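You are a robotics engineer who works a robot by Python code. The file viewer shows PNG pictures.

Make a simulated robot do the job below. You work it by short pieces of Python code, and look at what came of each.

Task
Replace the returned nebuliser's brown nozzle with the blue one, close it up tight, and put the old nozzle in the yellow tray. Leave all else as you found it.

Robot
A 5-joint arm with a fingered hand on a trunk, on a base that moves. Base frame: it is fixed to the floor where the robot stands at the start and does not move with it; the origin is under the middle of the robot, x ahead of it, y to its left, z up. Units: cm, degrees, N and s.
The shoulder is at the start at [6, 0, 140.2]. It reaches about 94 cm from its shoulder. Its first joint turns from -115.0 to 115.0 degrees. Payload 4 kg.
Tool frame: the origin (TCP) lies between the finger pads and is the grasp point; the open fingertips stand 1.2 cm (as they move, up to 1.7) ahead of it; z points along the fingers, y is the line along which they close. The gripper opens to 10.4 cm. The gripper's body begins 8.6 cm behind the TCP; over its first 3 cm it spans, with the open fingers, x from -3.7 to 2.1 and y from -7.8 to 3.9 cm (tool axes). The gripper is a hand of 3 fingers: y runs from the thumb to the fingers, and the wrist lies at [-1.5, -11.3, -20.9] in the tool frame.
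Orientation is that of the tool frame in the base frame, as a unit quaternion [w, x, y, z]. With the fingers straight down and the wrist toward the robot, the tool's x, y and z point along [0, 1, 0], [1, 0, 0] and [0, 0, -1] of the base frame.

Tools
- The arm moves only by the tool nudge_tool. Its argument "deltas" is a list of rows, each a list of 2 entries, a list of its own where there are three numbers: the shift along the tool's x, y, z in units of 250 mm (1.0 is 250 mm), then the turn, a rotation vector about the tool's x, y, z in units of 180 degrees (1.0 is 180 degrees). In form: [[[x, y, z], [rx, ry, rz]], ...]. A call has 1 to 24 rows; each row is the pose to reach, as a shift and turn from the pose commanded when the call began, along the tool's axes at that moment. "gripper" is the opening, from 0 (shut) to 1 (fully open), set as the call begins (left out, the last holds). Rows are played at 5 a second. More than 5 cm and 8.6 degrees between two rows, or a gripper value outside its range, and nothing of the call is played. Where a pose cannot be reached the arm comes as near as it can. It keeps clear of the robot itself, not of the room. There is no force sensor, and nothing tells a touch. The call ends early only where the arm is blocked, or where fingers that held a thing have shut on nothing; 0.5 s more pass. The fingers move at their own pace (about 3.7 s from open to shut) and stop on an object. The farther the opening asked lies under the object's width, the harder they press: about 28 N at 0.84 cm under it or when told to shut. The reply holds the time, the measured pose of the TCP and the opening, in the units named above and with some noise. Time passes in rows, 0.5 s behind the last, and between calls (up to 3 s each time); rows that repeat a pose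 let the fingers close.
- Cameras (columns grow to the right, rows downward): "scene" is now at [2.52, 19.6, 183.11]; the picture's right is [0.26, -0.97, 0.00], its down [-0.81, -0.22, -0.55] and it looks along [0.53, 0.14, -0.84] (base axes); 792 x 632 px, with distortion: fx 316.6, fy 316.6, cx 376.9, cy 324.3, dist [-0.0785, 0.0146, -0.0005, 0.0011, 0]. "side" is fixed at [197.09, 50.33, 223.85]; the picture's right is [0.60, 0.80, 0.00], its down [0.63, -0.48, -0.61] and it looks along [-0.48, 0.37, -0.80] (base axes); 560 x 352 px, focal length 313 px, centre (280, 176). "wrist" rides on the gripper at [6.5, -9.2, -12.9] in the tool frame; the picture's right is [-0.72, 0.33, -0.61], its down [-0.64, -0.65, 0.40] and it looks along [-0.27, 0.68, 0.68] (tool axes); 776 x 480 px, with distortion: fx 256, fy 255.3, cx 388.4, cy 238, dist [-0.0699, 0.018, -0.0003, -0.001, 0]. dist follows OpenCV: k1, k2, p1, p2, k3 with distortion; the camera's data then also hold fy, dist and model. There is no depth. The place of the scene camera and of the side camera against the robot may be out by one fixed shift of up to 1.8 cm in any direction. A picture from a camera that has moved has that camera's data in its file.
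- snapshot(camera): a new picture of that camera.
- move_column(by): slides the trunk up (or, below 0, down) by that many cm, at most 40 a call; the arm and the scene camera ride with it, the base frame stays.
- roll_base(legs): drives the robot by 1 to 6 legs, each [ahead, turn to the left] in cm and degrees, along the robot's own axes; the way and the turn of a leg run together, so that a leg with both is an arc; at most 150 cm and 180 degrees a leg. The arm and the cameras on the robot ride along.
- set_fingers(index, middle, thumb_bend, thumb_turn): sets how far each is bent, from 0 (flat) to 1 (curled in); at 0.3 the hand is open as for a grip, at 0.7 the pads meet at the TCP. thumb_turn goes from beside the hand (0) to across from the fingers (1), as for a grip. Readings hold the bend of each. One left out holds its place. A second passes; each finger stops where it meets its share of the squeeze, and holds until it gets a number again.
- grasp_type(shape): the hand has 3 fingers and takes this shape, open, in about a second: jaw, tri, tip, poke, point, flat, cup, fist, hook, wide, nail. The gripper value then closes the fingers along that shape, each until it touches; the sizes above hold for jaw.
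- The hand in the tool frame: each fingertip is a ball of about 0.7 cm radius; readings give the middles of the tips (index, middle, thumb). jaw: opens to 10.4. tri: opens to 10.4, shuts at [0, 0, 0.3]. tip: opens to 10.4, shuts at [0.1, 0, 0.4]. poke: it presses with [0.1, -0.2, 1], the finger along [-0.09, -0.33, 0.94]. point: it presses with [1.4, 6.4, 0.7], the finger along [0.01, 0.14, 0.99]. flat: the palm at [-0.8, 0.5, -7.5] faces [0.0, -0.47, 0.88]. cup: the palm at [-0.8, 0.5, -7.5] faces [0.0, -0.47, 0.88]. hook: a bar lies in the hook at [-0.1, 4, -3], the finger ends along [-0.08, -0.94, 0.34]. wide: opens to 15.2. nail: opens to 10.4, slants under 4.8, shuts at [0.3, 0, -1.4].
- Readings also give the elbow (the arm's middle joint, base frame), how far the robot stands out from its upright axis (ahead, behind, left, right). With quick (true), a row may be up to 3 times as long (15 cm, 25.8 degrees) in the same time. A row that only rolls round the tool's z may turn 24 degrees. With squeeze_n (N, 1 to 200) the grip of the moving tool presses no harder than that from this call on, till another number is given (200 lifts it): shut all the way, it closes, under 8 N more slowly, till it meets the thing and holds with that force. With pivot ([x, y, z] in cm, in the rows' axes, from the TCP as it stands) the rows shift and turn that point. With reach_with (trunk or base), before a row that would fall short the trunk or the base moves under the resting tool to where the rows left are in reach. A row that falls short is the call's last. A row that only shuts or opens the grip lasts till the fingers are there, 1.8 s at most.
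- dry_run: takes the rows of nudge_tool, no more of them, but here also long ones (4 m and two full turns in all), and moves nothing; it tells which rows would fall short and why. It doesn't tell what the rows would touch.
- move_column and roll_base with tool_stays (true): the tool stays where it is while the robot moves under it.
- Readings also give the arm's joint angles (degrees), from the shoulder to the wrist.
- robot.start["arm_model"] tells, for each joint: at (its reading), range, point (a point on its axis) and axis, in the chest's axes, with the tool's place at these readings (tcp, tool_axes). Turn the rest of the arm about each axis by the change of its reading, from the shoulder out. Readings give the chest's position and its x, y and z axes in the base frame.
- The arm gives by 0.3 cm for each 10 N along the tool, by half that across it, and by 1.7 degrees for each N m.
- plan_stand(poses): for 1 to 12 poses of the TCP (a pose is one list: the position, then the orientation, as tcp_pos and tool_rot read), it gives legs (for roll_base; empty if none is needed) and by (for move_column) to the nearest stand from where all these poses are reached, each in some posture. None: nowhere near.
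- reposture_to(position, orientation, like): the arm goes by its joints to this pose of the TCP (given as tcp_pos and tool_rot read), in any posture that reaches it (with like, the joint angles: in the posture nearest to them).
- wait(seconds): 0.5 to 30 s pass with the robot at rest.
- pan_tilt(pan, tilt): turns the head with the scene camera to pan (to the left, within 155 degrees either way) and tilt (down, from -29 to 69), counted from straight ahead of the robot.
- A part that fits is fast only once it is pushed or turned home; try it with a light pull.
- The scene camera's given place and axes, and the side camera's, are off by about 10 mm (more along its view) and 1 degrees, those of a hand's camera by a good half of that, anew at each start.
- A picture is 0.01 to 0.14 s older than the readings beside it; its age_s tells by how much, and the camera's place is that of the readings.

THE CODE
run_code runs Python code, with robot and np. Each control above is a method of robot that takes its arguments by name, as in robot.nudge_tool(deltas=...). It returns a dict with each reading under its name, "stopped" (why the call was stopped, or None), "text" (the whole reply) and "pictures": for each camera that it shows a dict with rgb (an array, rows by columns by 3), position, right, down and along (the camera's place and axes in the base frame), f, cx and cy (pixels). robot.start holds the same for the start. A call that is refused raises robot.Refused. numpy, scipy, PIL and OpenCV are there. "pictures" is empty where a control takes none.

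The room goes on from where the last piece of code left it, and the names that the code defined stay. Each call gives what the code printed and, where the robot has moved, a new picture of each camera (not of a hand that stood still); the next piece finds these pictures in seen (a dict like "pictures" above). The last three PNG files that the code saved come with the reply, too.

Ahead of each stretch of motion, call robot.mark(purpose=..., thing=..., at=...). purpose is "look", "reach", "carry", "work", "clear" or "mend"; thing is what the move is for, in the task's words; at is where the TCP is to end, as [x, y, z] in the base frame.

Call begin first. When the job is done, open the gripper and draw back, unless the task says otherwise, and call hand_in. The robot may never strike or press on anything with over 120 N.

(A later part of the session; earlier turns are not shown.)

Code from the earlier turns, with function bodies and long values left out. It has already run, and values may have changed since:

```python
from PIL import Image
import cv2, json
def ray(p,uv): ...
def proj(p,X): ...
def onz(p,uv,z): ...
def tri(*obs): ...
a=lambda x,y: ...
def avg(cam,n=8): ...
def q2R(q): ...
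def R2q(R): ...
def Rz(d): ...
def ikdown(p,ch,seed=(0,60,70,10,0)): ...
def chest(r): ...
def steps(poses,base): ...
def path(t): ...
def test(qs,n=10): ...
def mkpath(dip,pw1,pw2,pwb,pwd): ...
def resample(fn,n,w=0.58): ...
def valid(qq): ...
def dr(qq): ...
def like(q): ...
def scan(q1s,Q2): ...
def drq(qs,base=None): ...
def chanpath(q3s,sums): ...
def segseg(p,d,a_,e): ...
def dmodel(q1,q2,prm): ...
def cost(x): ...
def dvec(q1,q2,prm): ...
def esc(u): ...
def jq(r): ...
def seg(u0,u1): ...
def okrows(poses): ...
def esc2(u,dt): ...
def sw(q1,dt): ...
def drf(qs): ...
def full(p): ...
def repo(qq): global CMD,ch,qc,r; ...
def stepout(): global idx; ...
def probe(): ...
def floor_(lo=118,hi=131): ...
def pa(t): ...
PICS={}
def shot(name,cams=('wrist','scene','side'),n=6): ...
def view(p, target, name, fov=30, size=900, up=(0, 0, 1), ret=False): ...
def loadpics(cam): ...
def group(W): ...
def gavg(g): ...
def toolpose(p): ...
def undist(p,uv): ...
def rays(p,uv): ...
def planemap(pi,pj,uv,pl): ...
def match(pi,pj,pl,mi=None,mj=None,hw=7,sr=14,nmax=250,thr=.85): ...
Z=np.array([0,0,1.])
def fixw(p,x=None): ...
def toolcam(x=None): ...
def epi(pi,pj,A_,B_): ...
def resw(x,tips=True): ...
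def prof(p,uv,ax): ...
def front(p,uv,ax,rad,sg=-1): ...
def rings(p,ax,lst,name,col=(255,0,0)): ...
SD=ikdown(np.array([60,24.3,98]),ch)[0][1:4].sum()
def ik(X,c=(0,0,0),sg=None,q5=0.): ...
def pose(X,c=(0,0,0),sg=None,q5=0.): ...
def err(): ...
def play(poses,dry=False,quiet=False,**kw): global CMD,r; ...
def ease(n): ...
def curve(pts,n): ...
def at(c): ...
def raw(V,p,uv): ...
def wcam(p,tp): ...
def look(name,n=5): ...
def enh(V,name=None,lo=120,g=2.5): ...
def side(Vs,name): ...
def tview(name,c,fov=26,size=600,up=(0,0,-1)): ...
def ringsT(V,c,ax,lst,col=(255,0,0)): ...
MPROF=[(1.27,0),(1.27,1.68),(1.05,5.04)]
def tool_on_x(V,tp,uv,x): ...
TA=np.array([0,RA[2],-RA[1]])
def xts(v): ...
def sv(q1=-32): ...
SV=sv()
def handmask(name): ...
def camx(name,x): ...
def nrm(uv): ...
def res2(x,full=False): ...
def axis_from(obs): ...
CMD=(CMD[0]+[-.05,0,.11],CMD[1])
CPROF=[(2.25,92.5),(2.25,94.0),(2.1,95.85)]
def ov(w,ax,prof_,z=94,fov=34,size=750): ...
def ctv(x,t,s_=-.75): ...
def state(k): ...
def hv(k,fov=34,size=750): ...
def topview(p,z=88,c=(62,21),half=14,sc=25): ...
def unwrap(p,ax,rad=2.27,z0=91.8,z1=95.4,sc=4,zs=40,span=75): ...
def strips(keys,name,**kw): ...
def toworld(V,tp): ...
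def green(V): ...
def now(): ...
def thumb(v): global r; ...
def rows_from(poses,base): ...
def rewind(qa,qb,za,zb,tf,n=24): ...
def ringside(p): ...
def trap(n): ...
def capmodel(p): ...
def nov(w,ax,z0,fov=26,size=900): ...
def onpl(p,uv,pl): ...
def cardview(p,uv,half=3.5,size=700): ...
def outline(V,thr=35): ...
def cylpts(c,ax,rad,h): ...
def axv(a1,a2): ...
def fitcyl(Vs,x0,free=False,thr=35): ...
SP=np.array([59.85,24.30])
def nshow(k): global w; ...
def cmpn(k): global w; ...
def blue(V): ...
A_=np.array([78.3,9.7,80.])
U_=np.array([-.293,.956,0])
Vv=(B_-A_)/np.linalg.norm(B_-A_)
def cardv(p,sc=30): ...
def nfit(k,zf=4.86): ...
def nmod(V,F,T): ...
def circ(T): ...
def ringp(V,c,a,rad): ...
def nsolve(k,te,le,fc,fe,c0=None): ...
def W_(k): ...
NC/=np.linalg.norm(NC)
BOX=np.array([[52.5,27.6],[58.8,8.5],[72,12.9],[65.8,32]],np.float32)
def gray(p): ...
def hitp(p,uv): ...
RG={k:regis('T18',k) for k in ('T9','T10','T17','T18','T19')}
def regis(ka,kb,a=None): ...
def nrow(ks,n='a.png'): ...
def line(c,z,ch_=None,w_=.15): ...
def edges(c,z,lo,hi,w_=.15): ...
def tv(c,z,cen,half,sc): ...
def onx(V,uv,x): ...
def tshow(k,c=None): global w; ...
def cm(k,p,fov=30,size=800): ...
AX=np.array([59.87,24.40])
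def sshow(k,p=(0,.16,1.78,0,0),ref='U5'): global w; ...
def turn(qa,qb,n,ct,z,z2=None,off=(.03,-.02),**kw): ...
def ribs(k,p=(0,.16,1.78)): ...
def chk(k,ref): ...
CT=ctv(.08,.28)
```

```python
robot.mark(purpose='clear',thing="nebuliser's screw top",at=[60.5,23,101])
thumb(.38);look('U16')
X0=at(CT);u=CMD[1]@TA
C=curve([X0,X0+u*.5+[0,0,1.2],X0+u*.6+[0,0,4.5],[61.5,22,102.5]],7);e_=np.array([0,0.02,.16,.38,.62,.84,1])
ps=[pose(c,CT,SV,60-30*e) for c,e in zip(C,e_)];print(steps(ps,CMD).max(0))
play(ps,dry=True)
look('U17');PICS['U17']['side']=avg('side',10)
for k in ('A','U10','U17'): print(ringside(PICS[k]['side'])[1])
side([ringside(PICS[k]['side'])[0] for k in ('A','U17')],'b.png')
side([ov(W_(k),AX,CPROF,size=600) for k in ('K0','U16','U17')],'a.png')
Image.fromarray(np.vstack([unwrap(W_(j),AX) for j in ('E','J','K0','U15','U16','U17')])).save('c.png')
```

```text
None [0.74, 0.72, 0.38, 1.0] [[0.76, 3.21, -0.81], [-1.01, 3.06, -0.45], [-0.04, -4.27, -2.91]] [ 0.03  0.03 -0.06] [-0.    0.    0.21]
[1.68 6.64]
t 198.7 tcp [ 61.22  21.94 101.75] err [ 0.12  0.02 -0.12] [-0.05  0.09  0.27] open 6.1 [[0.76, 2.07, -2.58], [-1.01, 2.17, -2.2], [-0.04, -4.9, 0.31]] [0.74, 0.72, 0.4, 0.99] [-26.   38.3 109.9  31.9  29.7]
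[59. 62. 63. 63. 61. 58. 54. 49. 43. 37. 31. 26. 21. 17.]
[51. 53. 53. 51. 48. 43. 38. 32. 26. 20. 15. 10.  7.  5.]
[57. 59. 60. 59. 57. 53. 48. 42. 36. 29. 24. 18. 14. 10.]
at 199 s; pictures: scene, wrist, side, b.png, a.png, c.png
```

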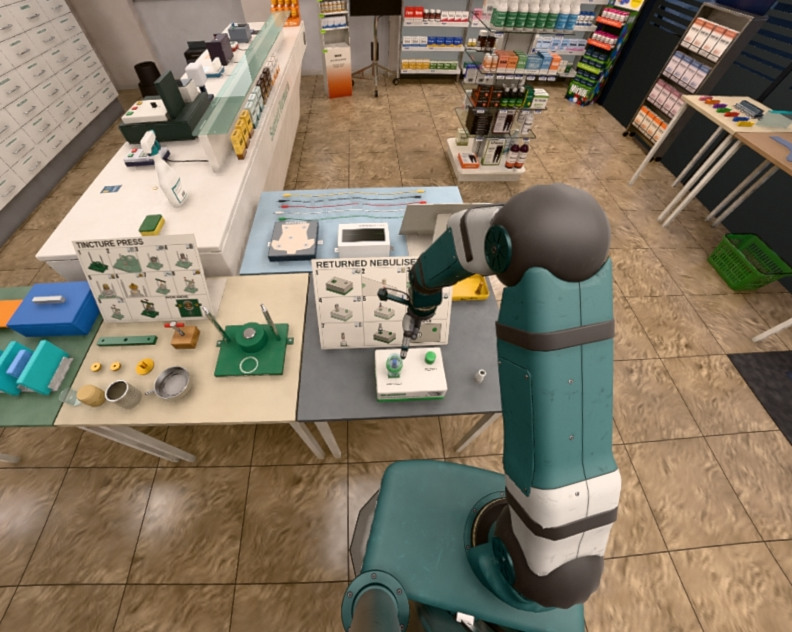

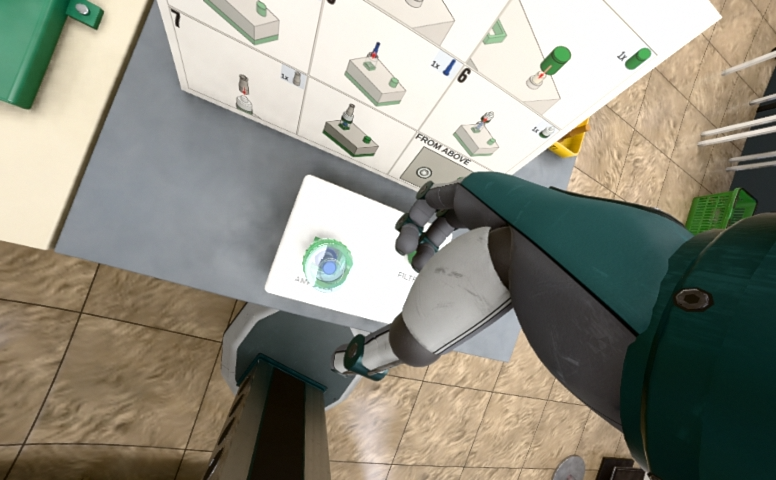

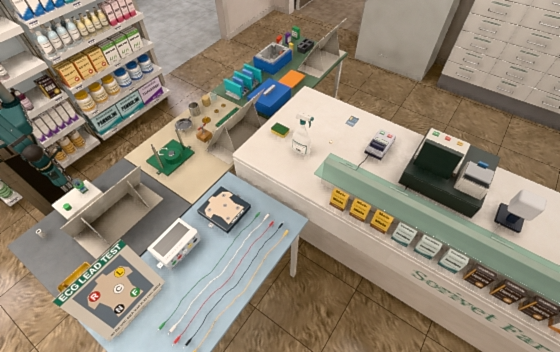

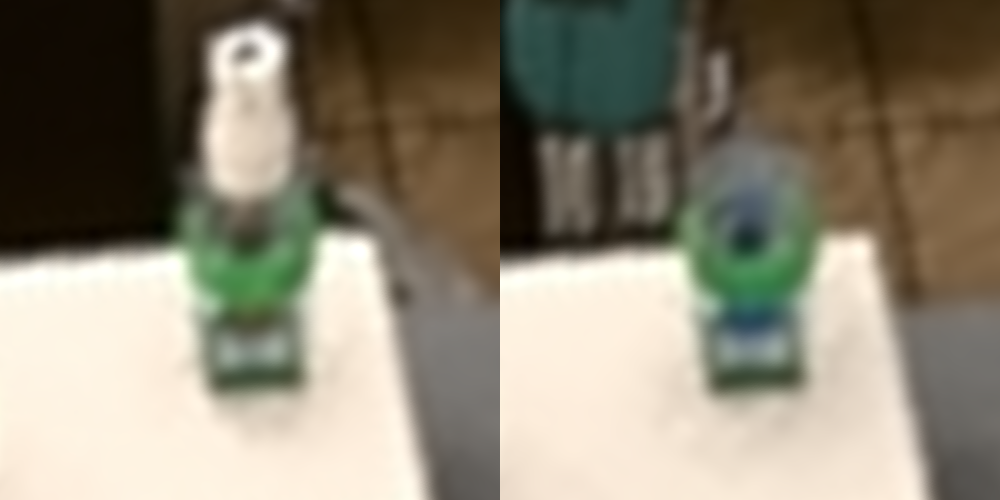

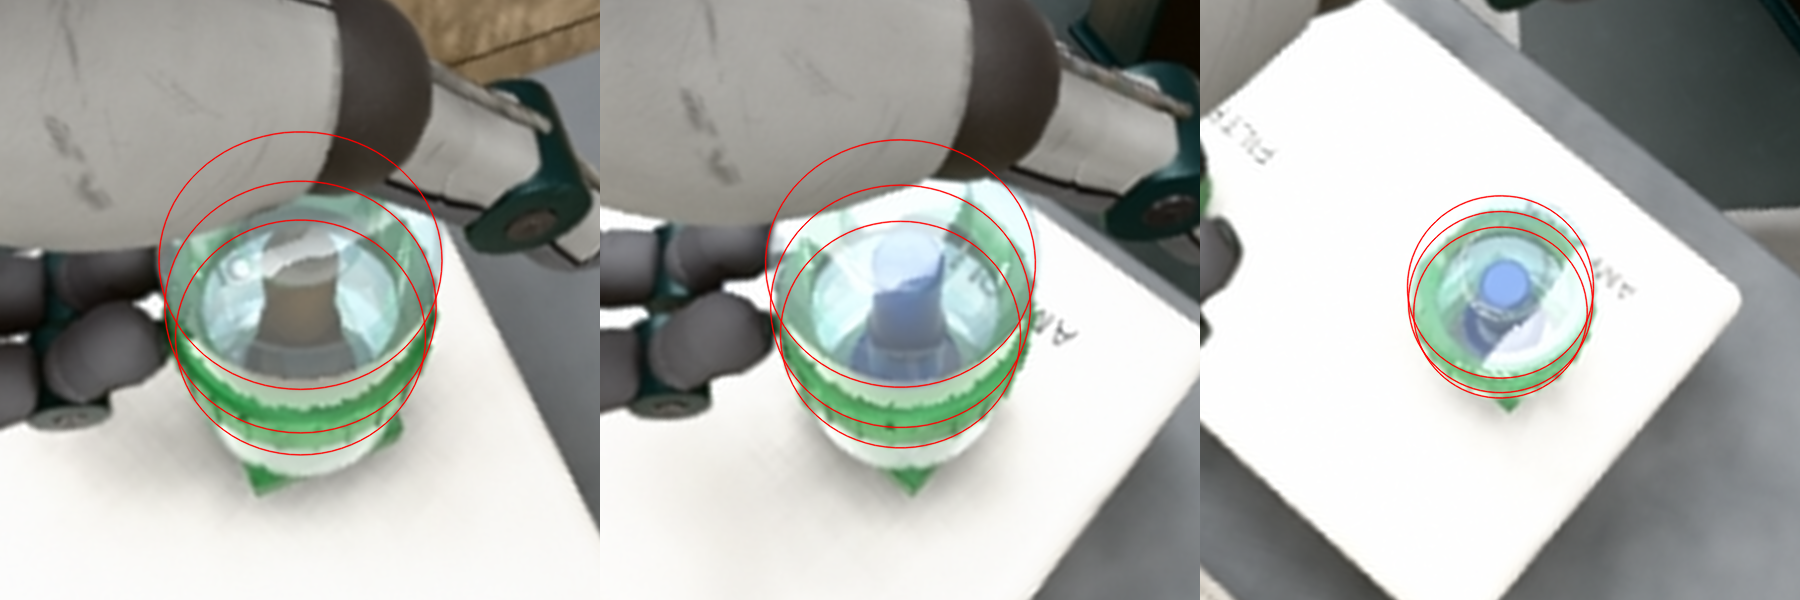

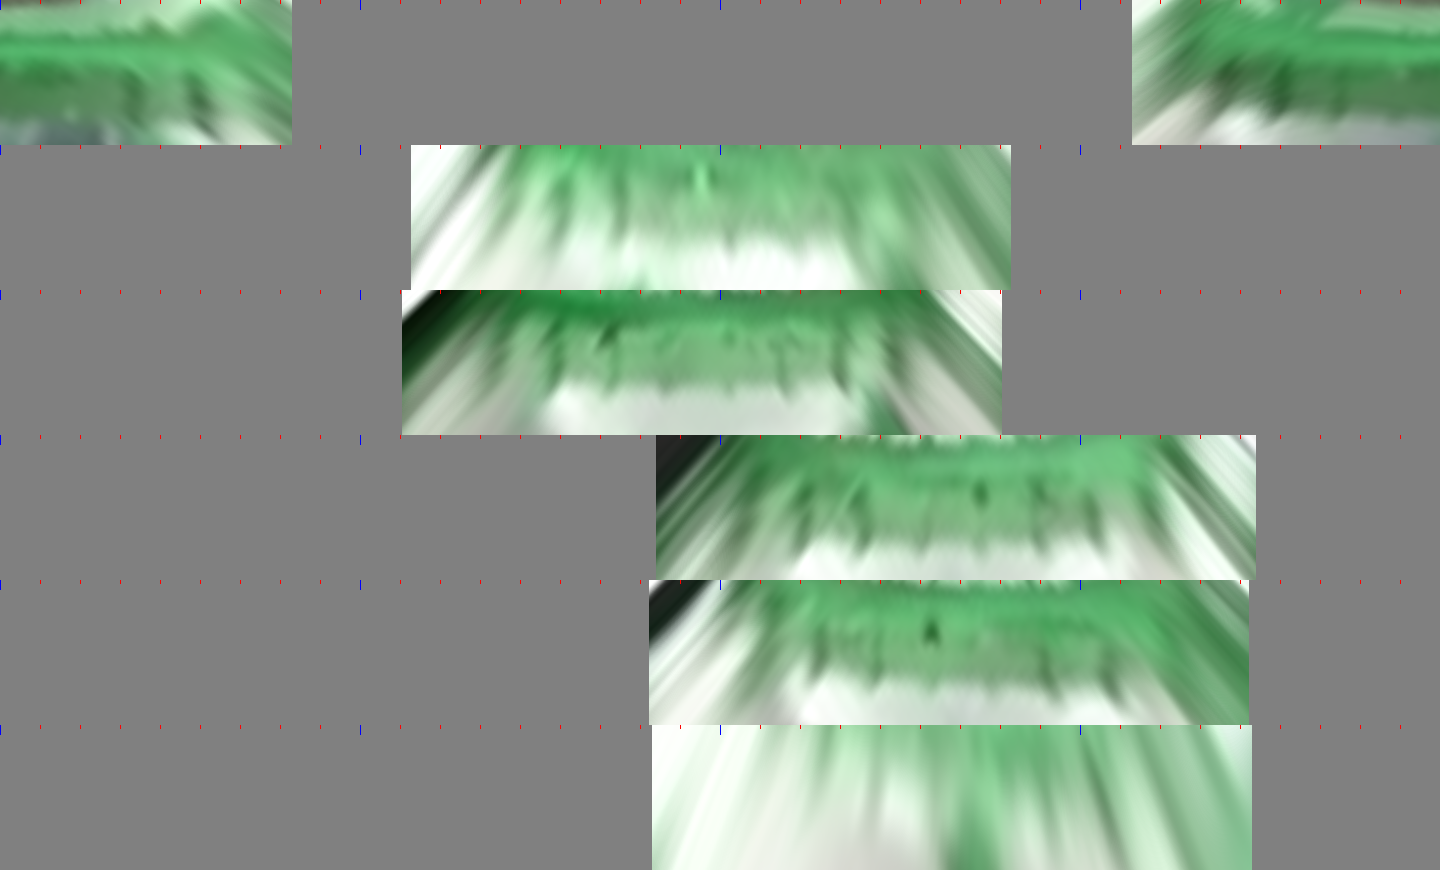

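```python
FC=np.array([66.42,14.93])
def hitp(p,uv):
    o,d=ray(p,uv);X=o+d*(88-o[2])/d[2]
    for ax,rad,z1 in ((AX,2.9,98),(FC,1.9,91)):
        for z in np.linspace(88,z1,8):
            if np.linalg.norm((o+d*(z-o[2])/d[2])[:2]-ax)<rad: return None
    if d[2]<0 and cv2.pointPolygonTest(BOX,tuple(map(float,X[:2])),True)>-.3: return X
    X=o+d*((A_-o)@NC)/(d@NC);u,v=(X-A_)@U_,(X-A_)@Vv
    if 0<u<42.5 and 0<v<30 and (X-o)@d>0: return X
FP=[(1.51,88.17),(1.51,90.81)]
def fpair(a,b):
    ca=W_(a);cb=regis(a,b);Vs=[view(c,(*FC,89.5),None,np.degrees(6/np.linalg.norm(c['position']-[*FC,89.5])),450) for c in (ca,cb)]
    return ca,cb,[ringsT(V,(*FC,0),Z,FP) for V in Vs]
PR=[fpair(*p) for p in (('O2','U10'),('S','U5'),('D','T24'),('E','T5'))]
Image.fromarray(np.vstack([np.hstack([p[2][i]['rgb'] for p in PR]) for i in (0,1)])).save('a.png')
side([view(W_(k),(*FC,89.5),None,20,600) for k in ('T','U','V')],'b.png')
```

```text
U10 175 29 [-0.01 -0.05  0.03 -0.02  0.03 -0.  ] 0.044 cam move [-0.18 -0.34 -0.32]
U5 173 16 [ 0.04 -0.04  0.05 -0.03  0.17  0.04] 0.217 cam move [-0.26 -0.59 -1.22]
T24 214 25 [ 0.03  0.03  0.03  0.01  0.02 -0.03] 0.055 cam move [-0.42 -0.19 -0.74]
T5 190 21 [-0.03  0.03  0.02 -0.05  0.02  0.1 ] 0.101 cam move [ 0.27  0.29 -2.9 ]
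at 199 s; pictures: a.png, b.png
```

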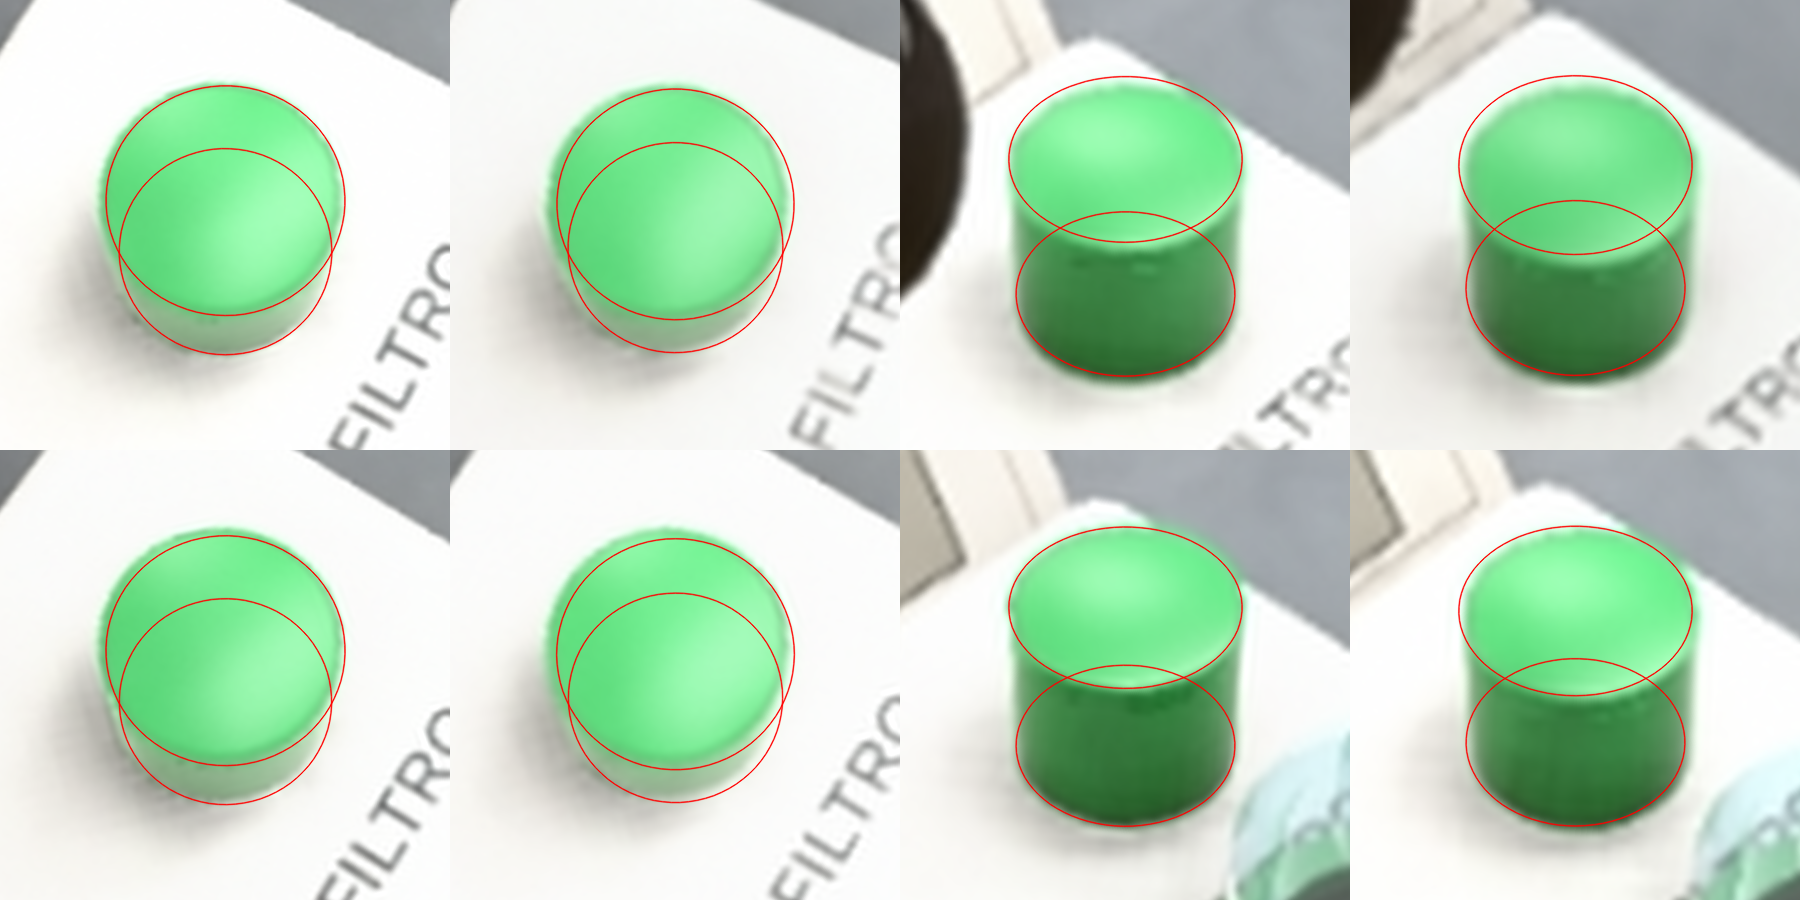

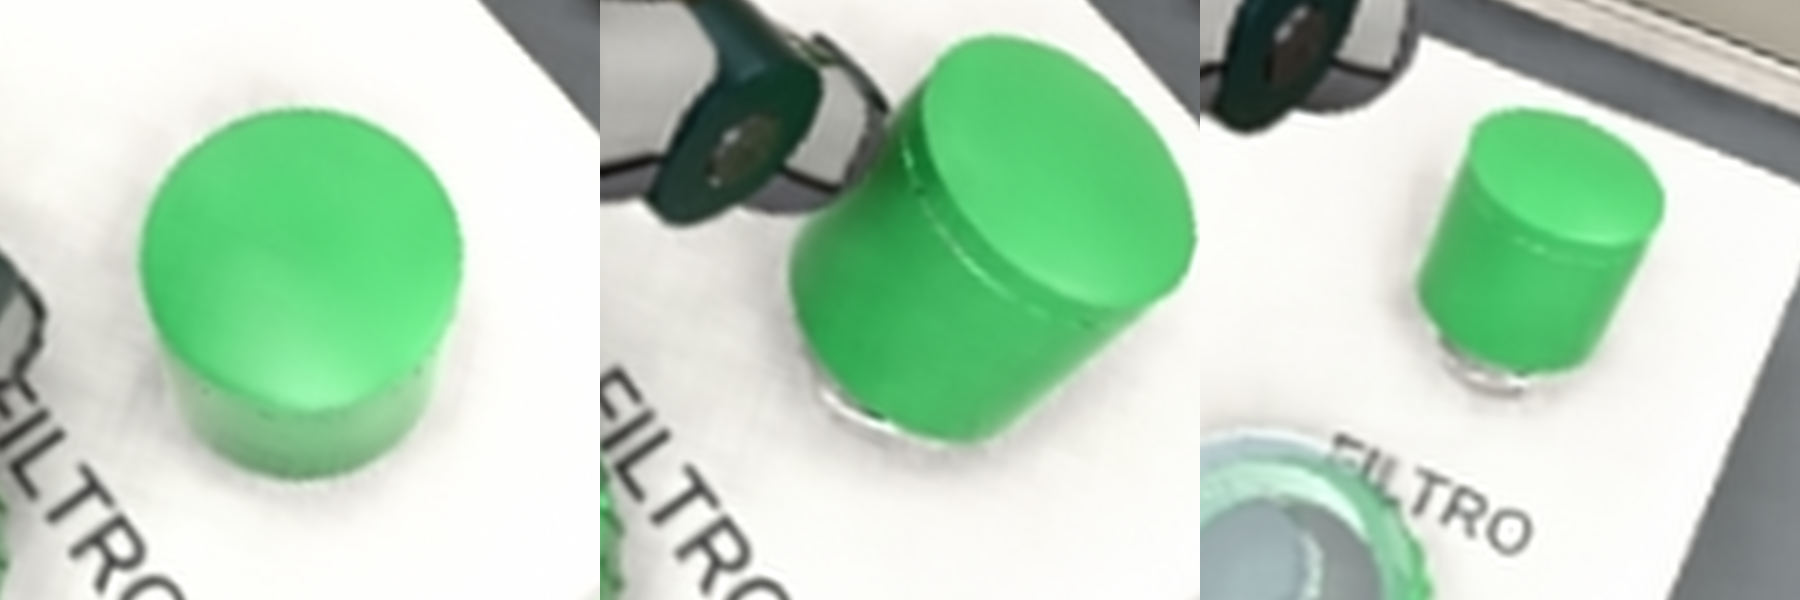

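```python
FC=np.array([66.43,14.92]);CP=np.array([-.25,2.85,1.1])
robot.mark(purpose='mend',thing='filter cap',at=pose([*FC,90.6],CP)[0].round(1).tolist())
r=robot.grasp_type(shape='jaw');print(r['bend'])
X1=pose([*(FC+[.08,.03]),92.6],CP)[0];X0=CMD[0]
C=curve([[*X0,SV,30],[62.6,17.5,100.2,163,13],[X1[0]-.1,X1[1]+.5,96.5,SD+4,1],[*X1,SD,0]],11);ps=[pose(c[:3],(0,0,0),c[3],c[4]) for c in C];print(steps(ps,CMD).max(0))
play(ps,dry=True,gripper=.42)
w=look('F0');side([ringsT(view(w,(*FC,90.5),None,26,800),(*FC,0),Z,FP)],'a.png')
```

```text
[0.3, 0.31, 0.33, 0.97]
[1.64 7.19]
t 202.1 tcp [63.72 14.33 93.7 ] err [-0.05 -0.04 -0.06] [-0.04  0.13 -0.03] open 4.4 [[0.51, 2.9, 0.46], [-1.14, 2.91, 0.27], [0.03, -3.08, 0.3]] [0.53, 0.53, 0.52, 1.0] [-17.4  45.8 133.4 -36.    0. ]
at 202 s; pictures: scene, wrist, side, a.png
```

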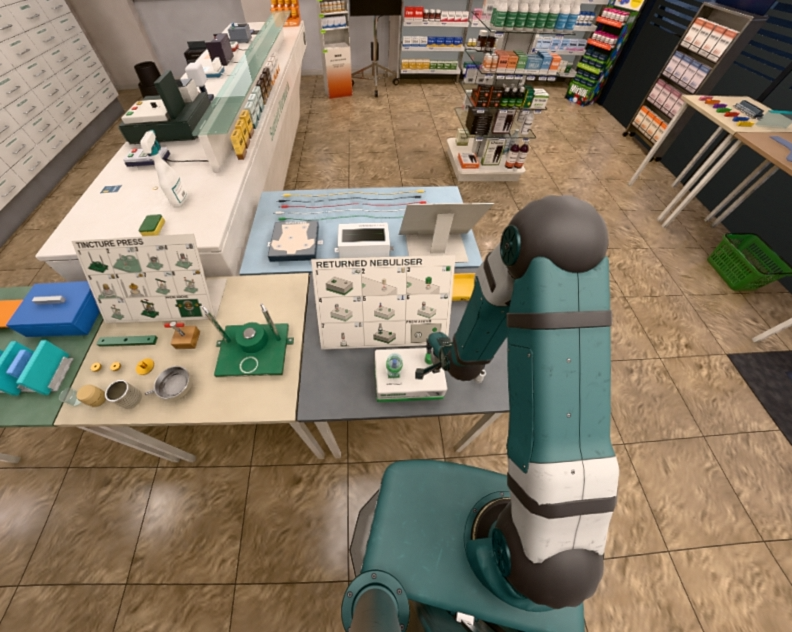

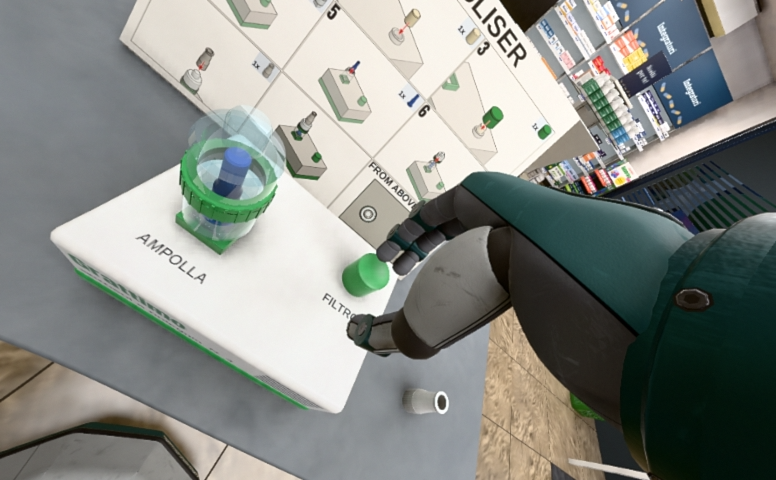

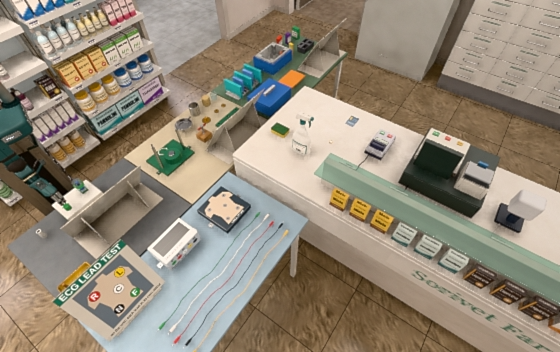

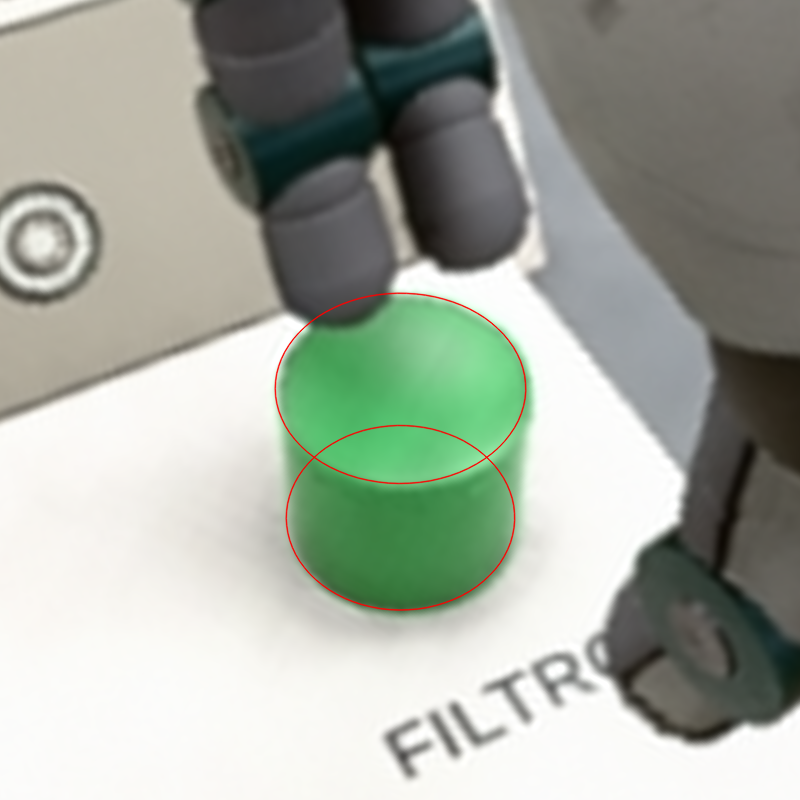

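```python
G=FC+[.0,.03]
play([pose([*G,z],CP) for z in (92.1,91.4,90.9,90.55,90.3,90.1)])
w=look('F1');RG['F0']=W_('F0');RG['F1']=regis('F0','F1');print(now()[0]+now()[1]@CP)
side([ringsT(view(RG[k],(*FC,90),None,20,800),(*FC,0),Z,FP) for k in ('F0','F1')],'a.png')
```

```text
t 203.6 tcp [63.64 14.33 91.2 ] err [0.1  0.07 0.48] [ 0.44 -0.98 -0.12] open 4.39 [[0.54, 2.69, 0.3], [-1.1, 2.78, 0.25], [0.03, -3.08, 0.3]] [0.55, 0.55, 0.52, 1.0] [-17.5  50.  132.1 -40.1   0.2]
F1 205 41 [-0.06 -0.    0.1  -0.01 -0.15  0.03] 0.07 cam move [-0.23  0.02 -2.03]
[66.55 15.03 90.63]
at 204 s; pictures: scene, wrist, side, a.png
```

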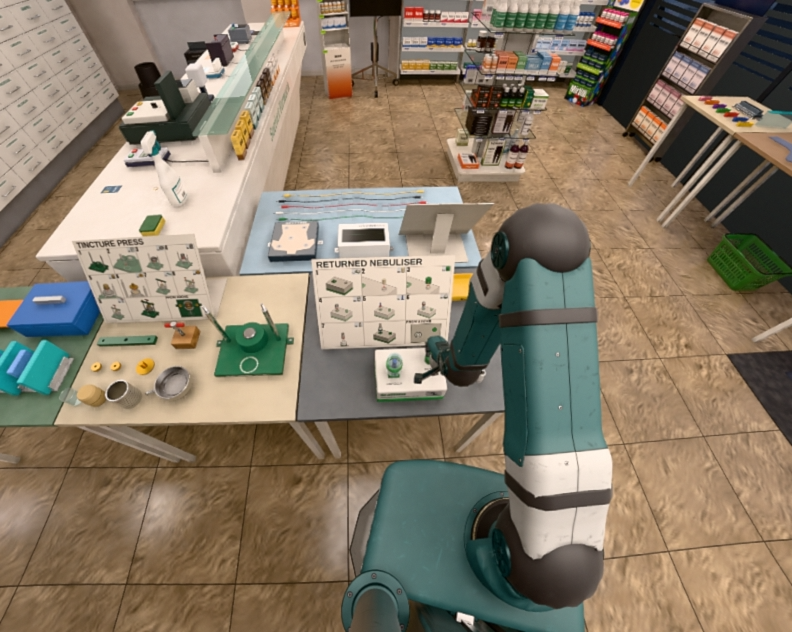

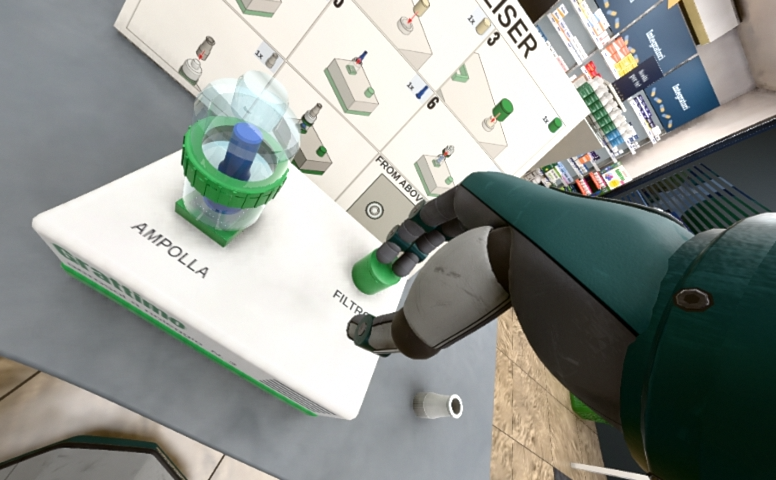

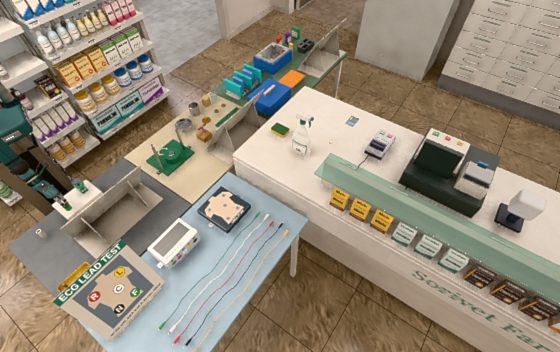

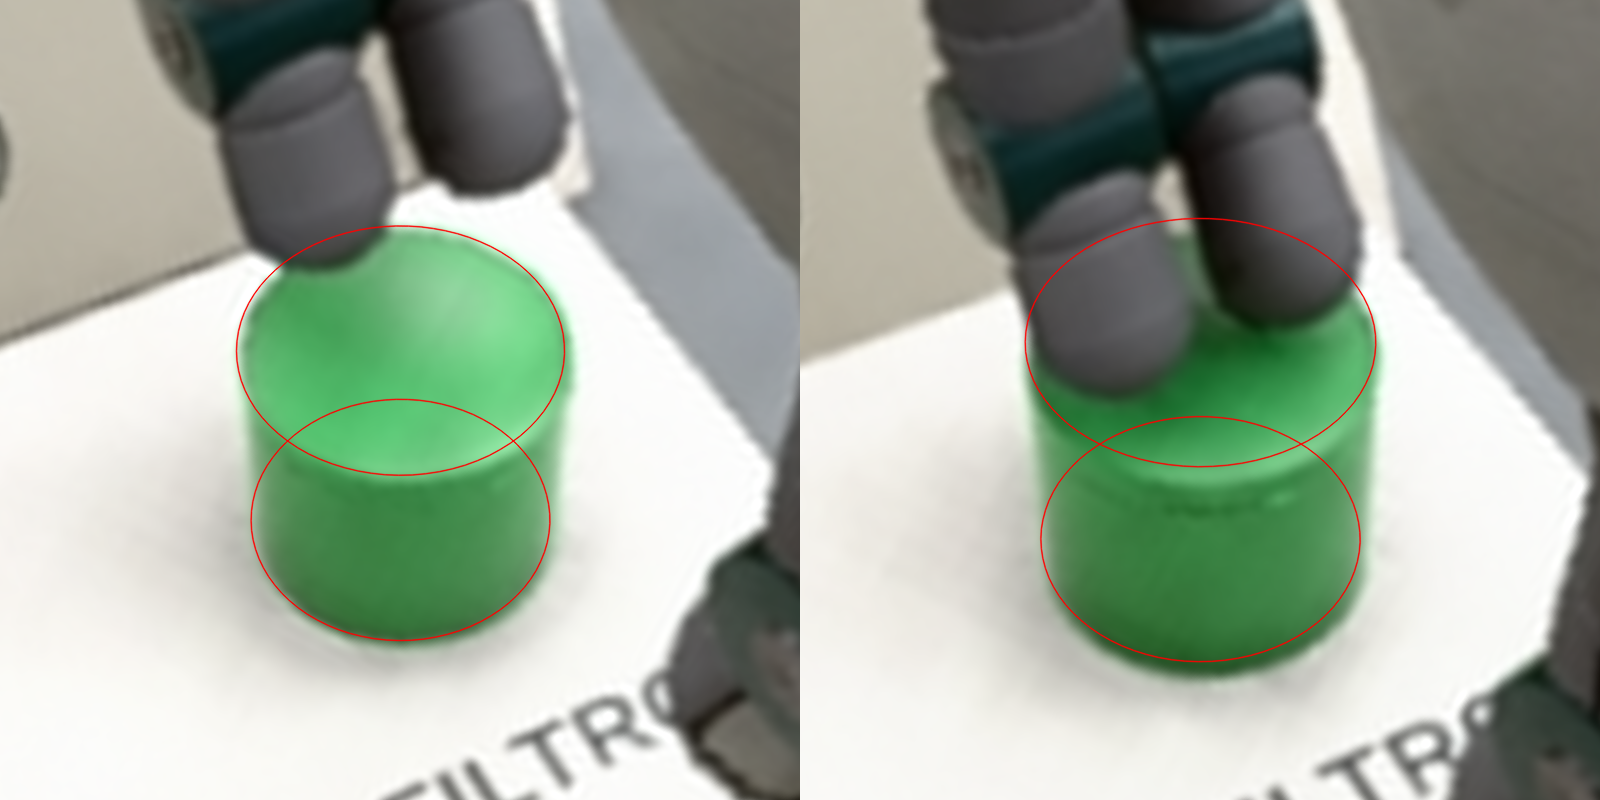

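```python
MPX=np.array([67.85,-1.59]);CM=np.array([-.24,-.08,0])
X0=at(CM);G=MPX+[.08,.04]
robot.mark(purpose='reach',thing="nebuliser's mouthpiece",at=pose([*G,81.6],CM)[0].round(1).tolist())
ps=[pose(c,CM) for c in curve([X0,X0+[0,-.1,1.8],[65,10,94],[67.3,1,91],[*G,87]],12)];print(steps(ps,CMD).max(0))
play(ps,dry=True)
w=look('M0');side([ringsT(view(w,(*MPX,83),None,26,800),(*MPX,80),Z,MPROF)],'a.png')
```

```text
[2.97 3.72]
t 206.5 tcp [68.03 -1.32 87.  ] err [-0.1   0.13  0.03] [0.   0.03 0.16] open 4.47 [[0.66, 2.91, 0.4], [-1.15, 2.83, 0.41], [0.03, -3.08, 0.3]] [0.53, 0.53, 0.52, 1.0] [  3.7  58.5 124.2 -39.6   0. ]
at 206 s; pictures: scene, wrist, side, a.png
```

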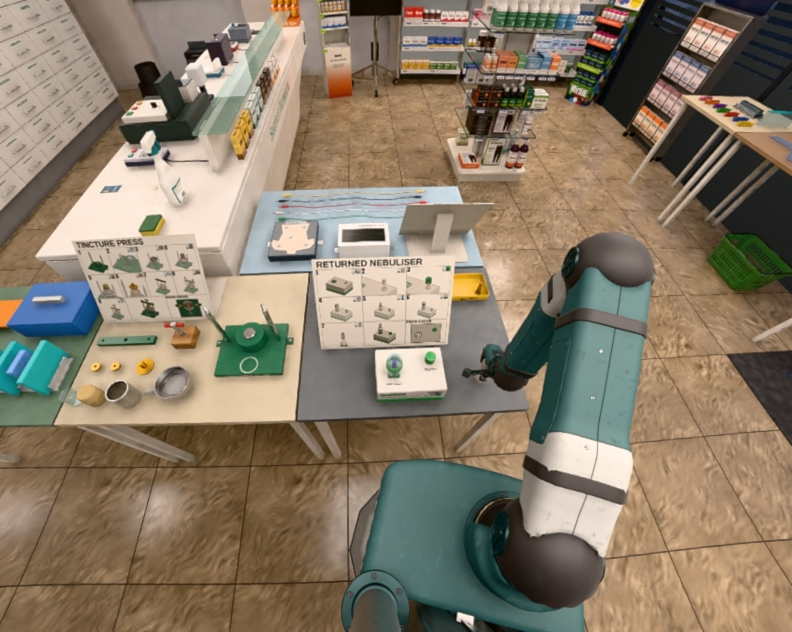

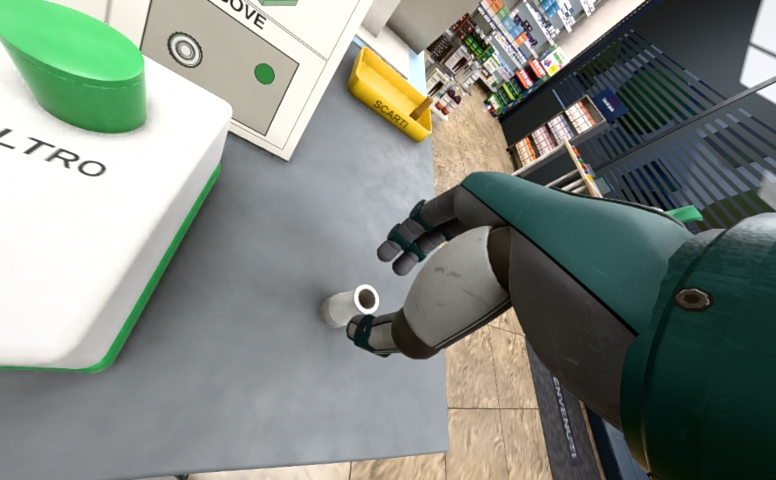

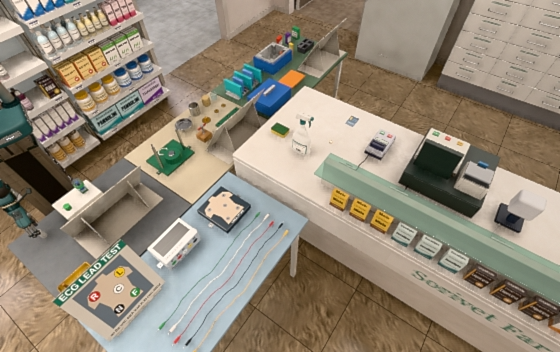

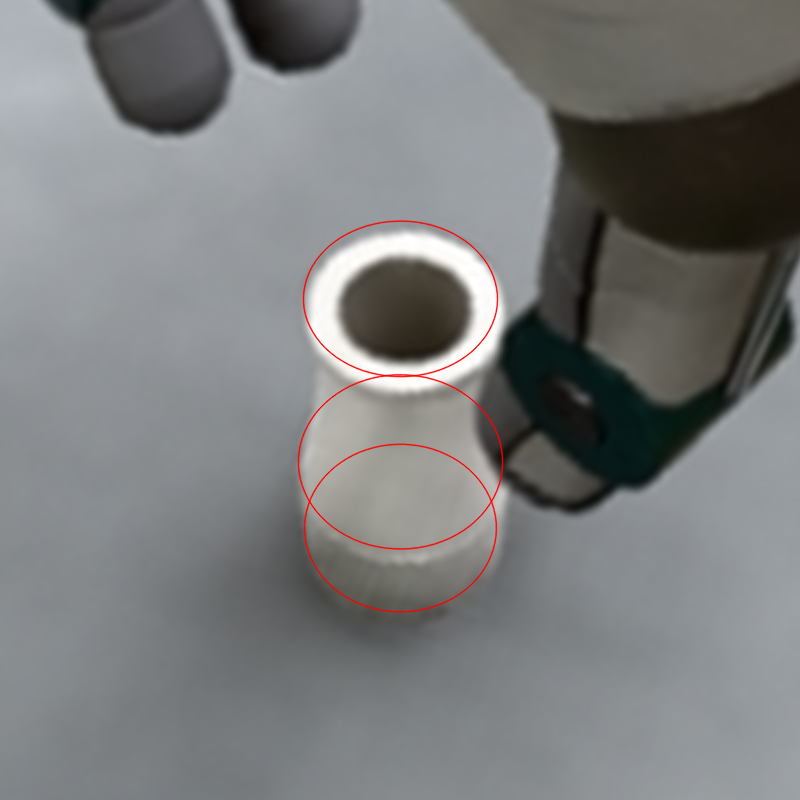

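```python
V=view(w,(*MPX,83),None,26,800);print(onz(V,(406,309),85.02))
MPX=np.array([67.75,-1.56]);G=MPX+[.1,-.03]
play([pose(c,CM) for c in curve([at(CM),[*G,81.65]],6)],gripper=.34)
look('M1')
play([CMD],gripper=0,squeeze_n=18)
w=look('M2');P,R=w['tp'];print(R.T@(np.array([*MPX,80])-P),circ(r['fingertips']))
side([ringsT(view(W_(k),(*MPX,83),None,26,800),(*MPX,80),Z,MPROF) for k in ('M1','M2')],'a.png')
```

```text
[67.68 -1.54 85.02]
t 208.0 tcp [67.95 -1.36 81.65] err [-0.08  0.01  0.13] [-0.12  0.04  0.18] open 3.49 [[0.59, 2.4, 0.42], [-1.06, 2.45, 0.38], [0.03, -2.49, 0.28]] [0.56, 0.56, 0.56, 1.0] [  3.9  67.8 118.1 -42.8  -0.2]
t 209.7 tcp [67.95 -1.36 81.65] err [-0.08  0.01  0.13] [-0.12  0.04  0.18] open 1.47 [[0.57, 1.43, 0.49], [-1.11, 1.47, 0.4], [-0.04, -1.83, 0.38]] [0.64, 0.64, 0.63, 1.0] [  3.9  67.8 118.1 -42.8  -0.2]
[-0.21 -0.1   1.79] [-0.31 -0.09]
at 210 s; pictures: scene, wrist, side, a.png
```

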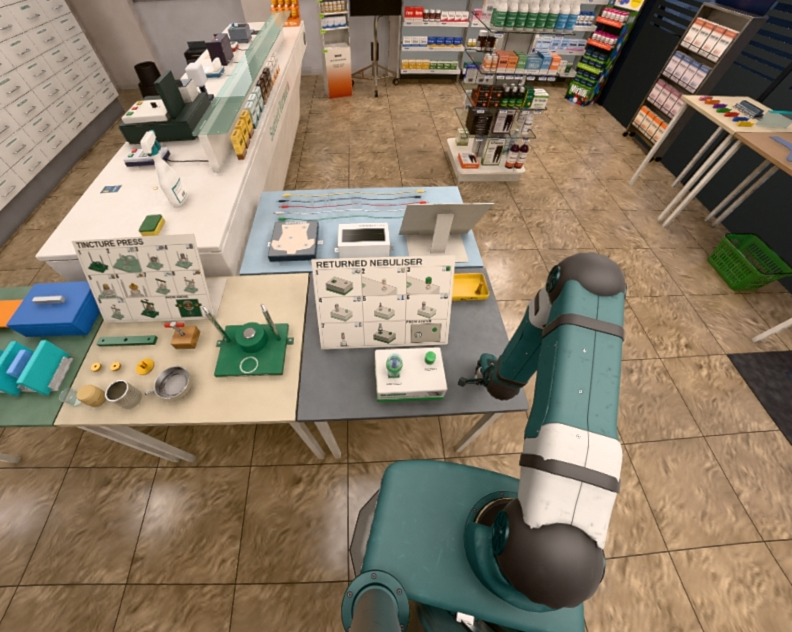

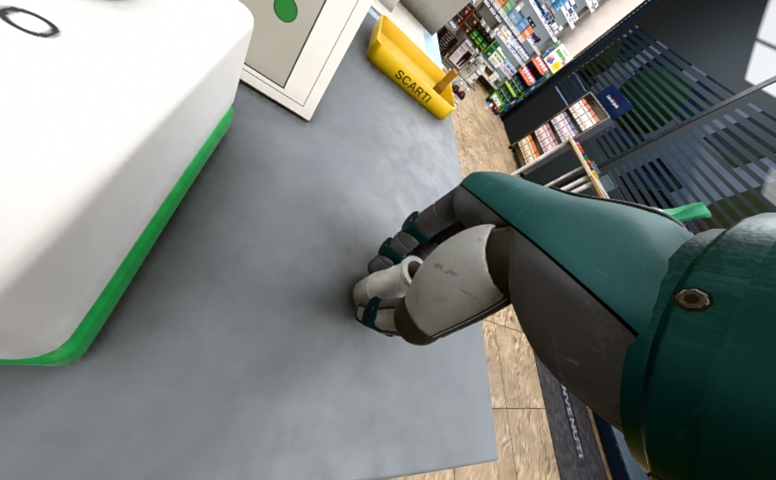

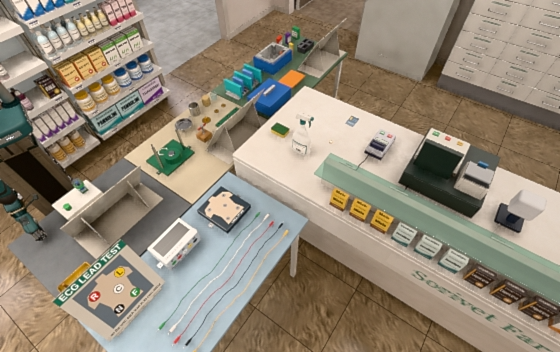

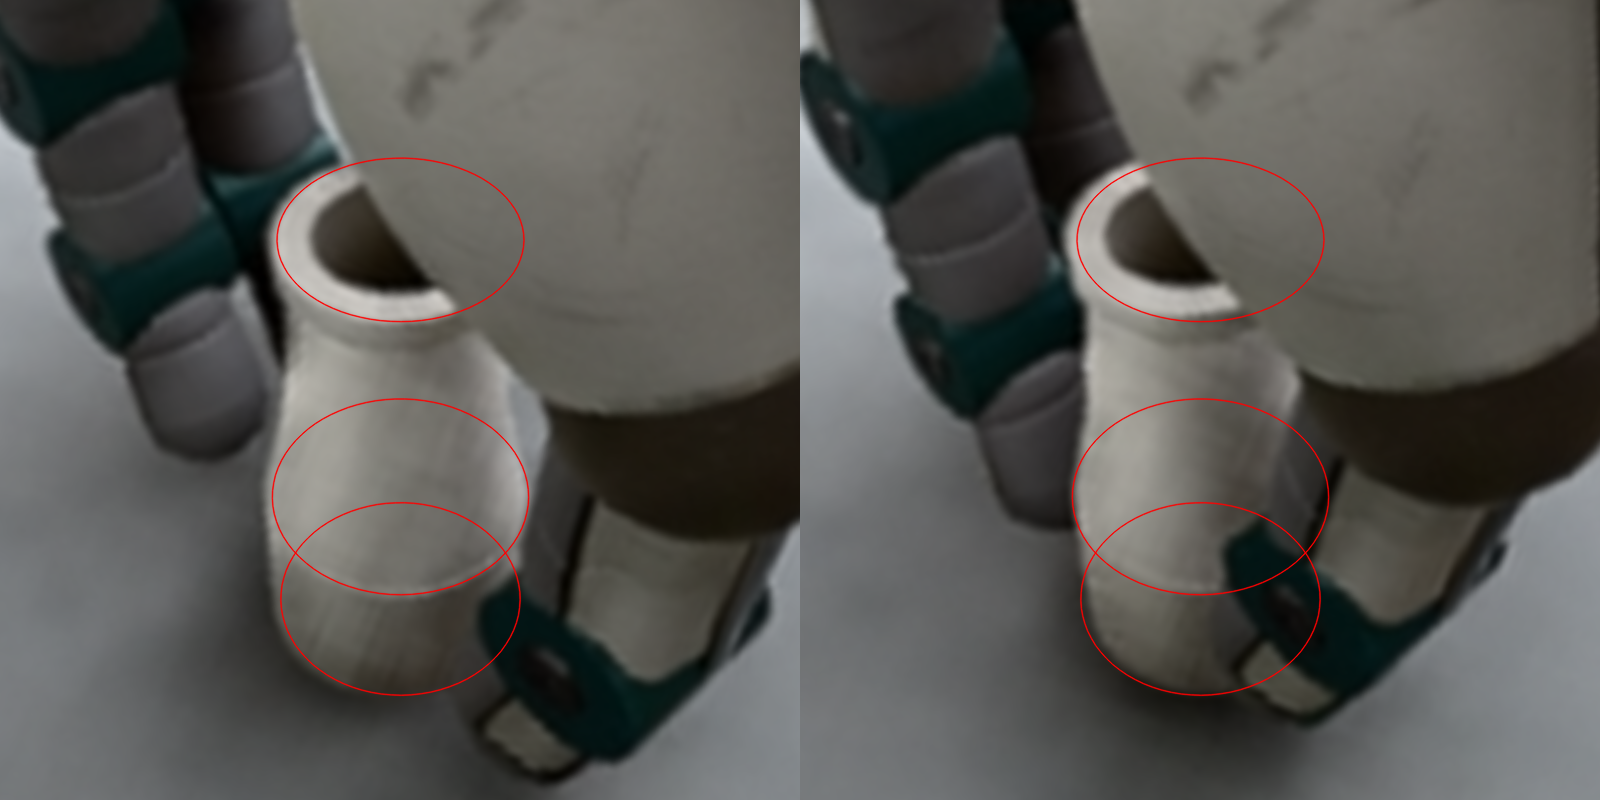

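```python
MB=np.array([-.27,-.13,1.76]);G=np.array([59.92,24.42]);X0=at(MB)
robot.mark(purpose='carry',thing="nebuliser's mouthpiece",at=pose([*G,96.65],MB)[0].round(1).tolist())
ps=[pose(c,MB) for c in curve([X0,X0+[-.1,.2,6],[66.3,4.5,95],[62.3,16.5,101],[G[0]+.3,G[1]-1,100.6],[*G,98.6]],19)];print(steps(ps,CMD).max(0))
play(ps,dry=True)
def mshow(k):
    global w
    w=look(k);P,R=w['tp'];print('bottom',P+R@MB,circ(r['fingertips']))
    V=view(w,(*SP,97),None,36,800)
    side([V,ringsT(ringsT(V,P+R@MB,-R[:,2],MPROF),(*SP,0),Z,CPROF+[(.95,96.6),(.95,97.6)],(255,255,0))],'a.png')
mshow('M3')
RG['M3']=regis('E','M3');RG['E']=W_('E')
side([ringsT(enh(view(RG[k],(*SP,95),None,26,800),None,60,2),(*SP,0),Z,CPROF+[(.95,96.6),(.95,97.6)]) for k in ('E','M3')],'b.png')
side([ringsT(view(RG[k],(*FC,89.5),None,12,600),(*FC,0),Z,FP) for k in ('E','M3')],'c.png')
```

```text
[3.52 4.2 ]
t 214.0 tcp [ 59.89  24.72 100.36] err [ 0.12  0.06 -0.02] [ 0.09 -0.03 -0.1 ] open 1.44 [[0.65, 1.41, 0.34], [-1.1, 1.38, 0.38], [-0.04, -1.83, 0.38]] [0.64, 0.64, 0.63, 1.0] [-32.1  33.5 135.  -25.5   0.1]
bottom [60.04 24.48 98.58] [-0.2 -0.1]
M3 192 22 [-0.06 -0.    0.03 -0.07  0.04  0.08] 0.074 cam move [ 0.34  0.33 -1.8 ]
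at 214 s; pictures: scene, wrist, side, a.png, b.png, c.png
```

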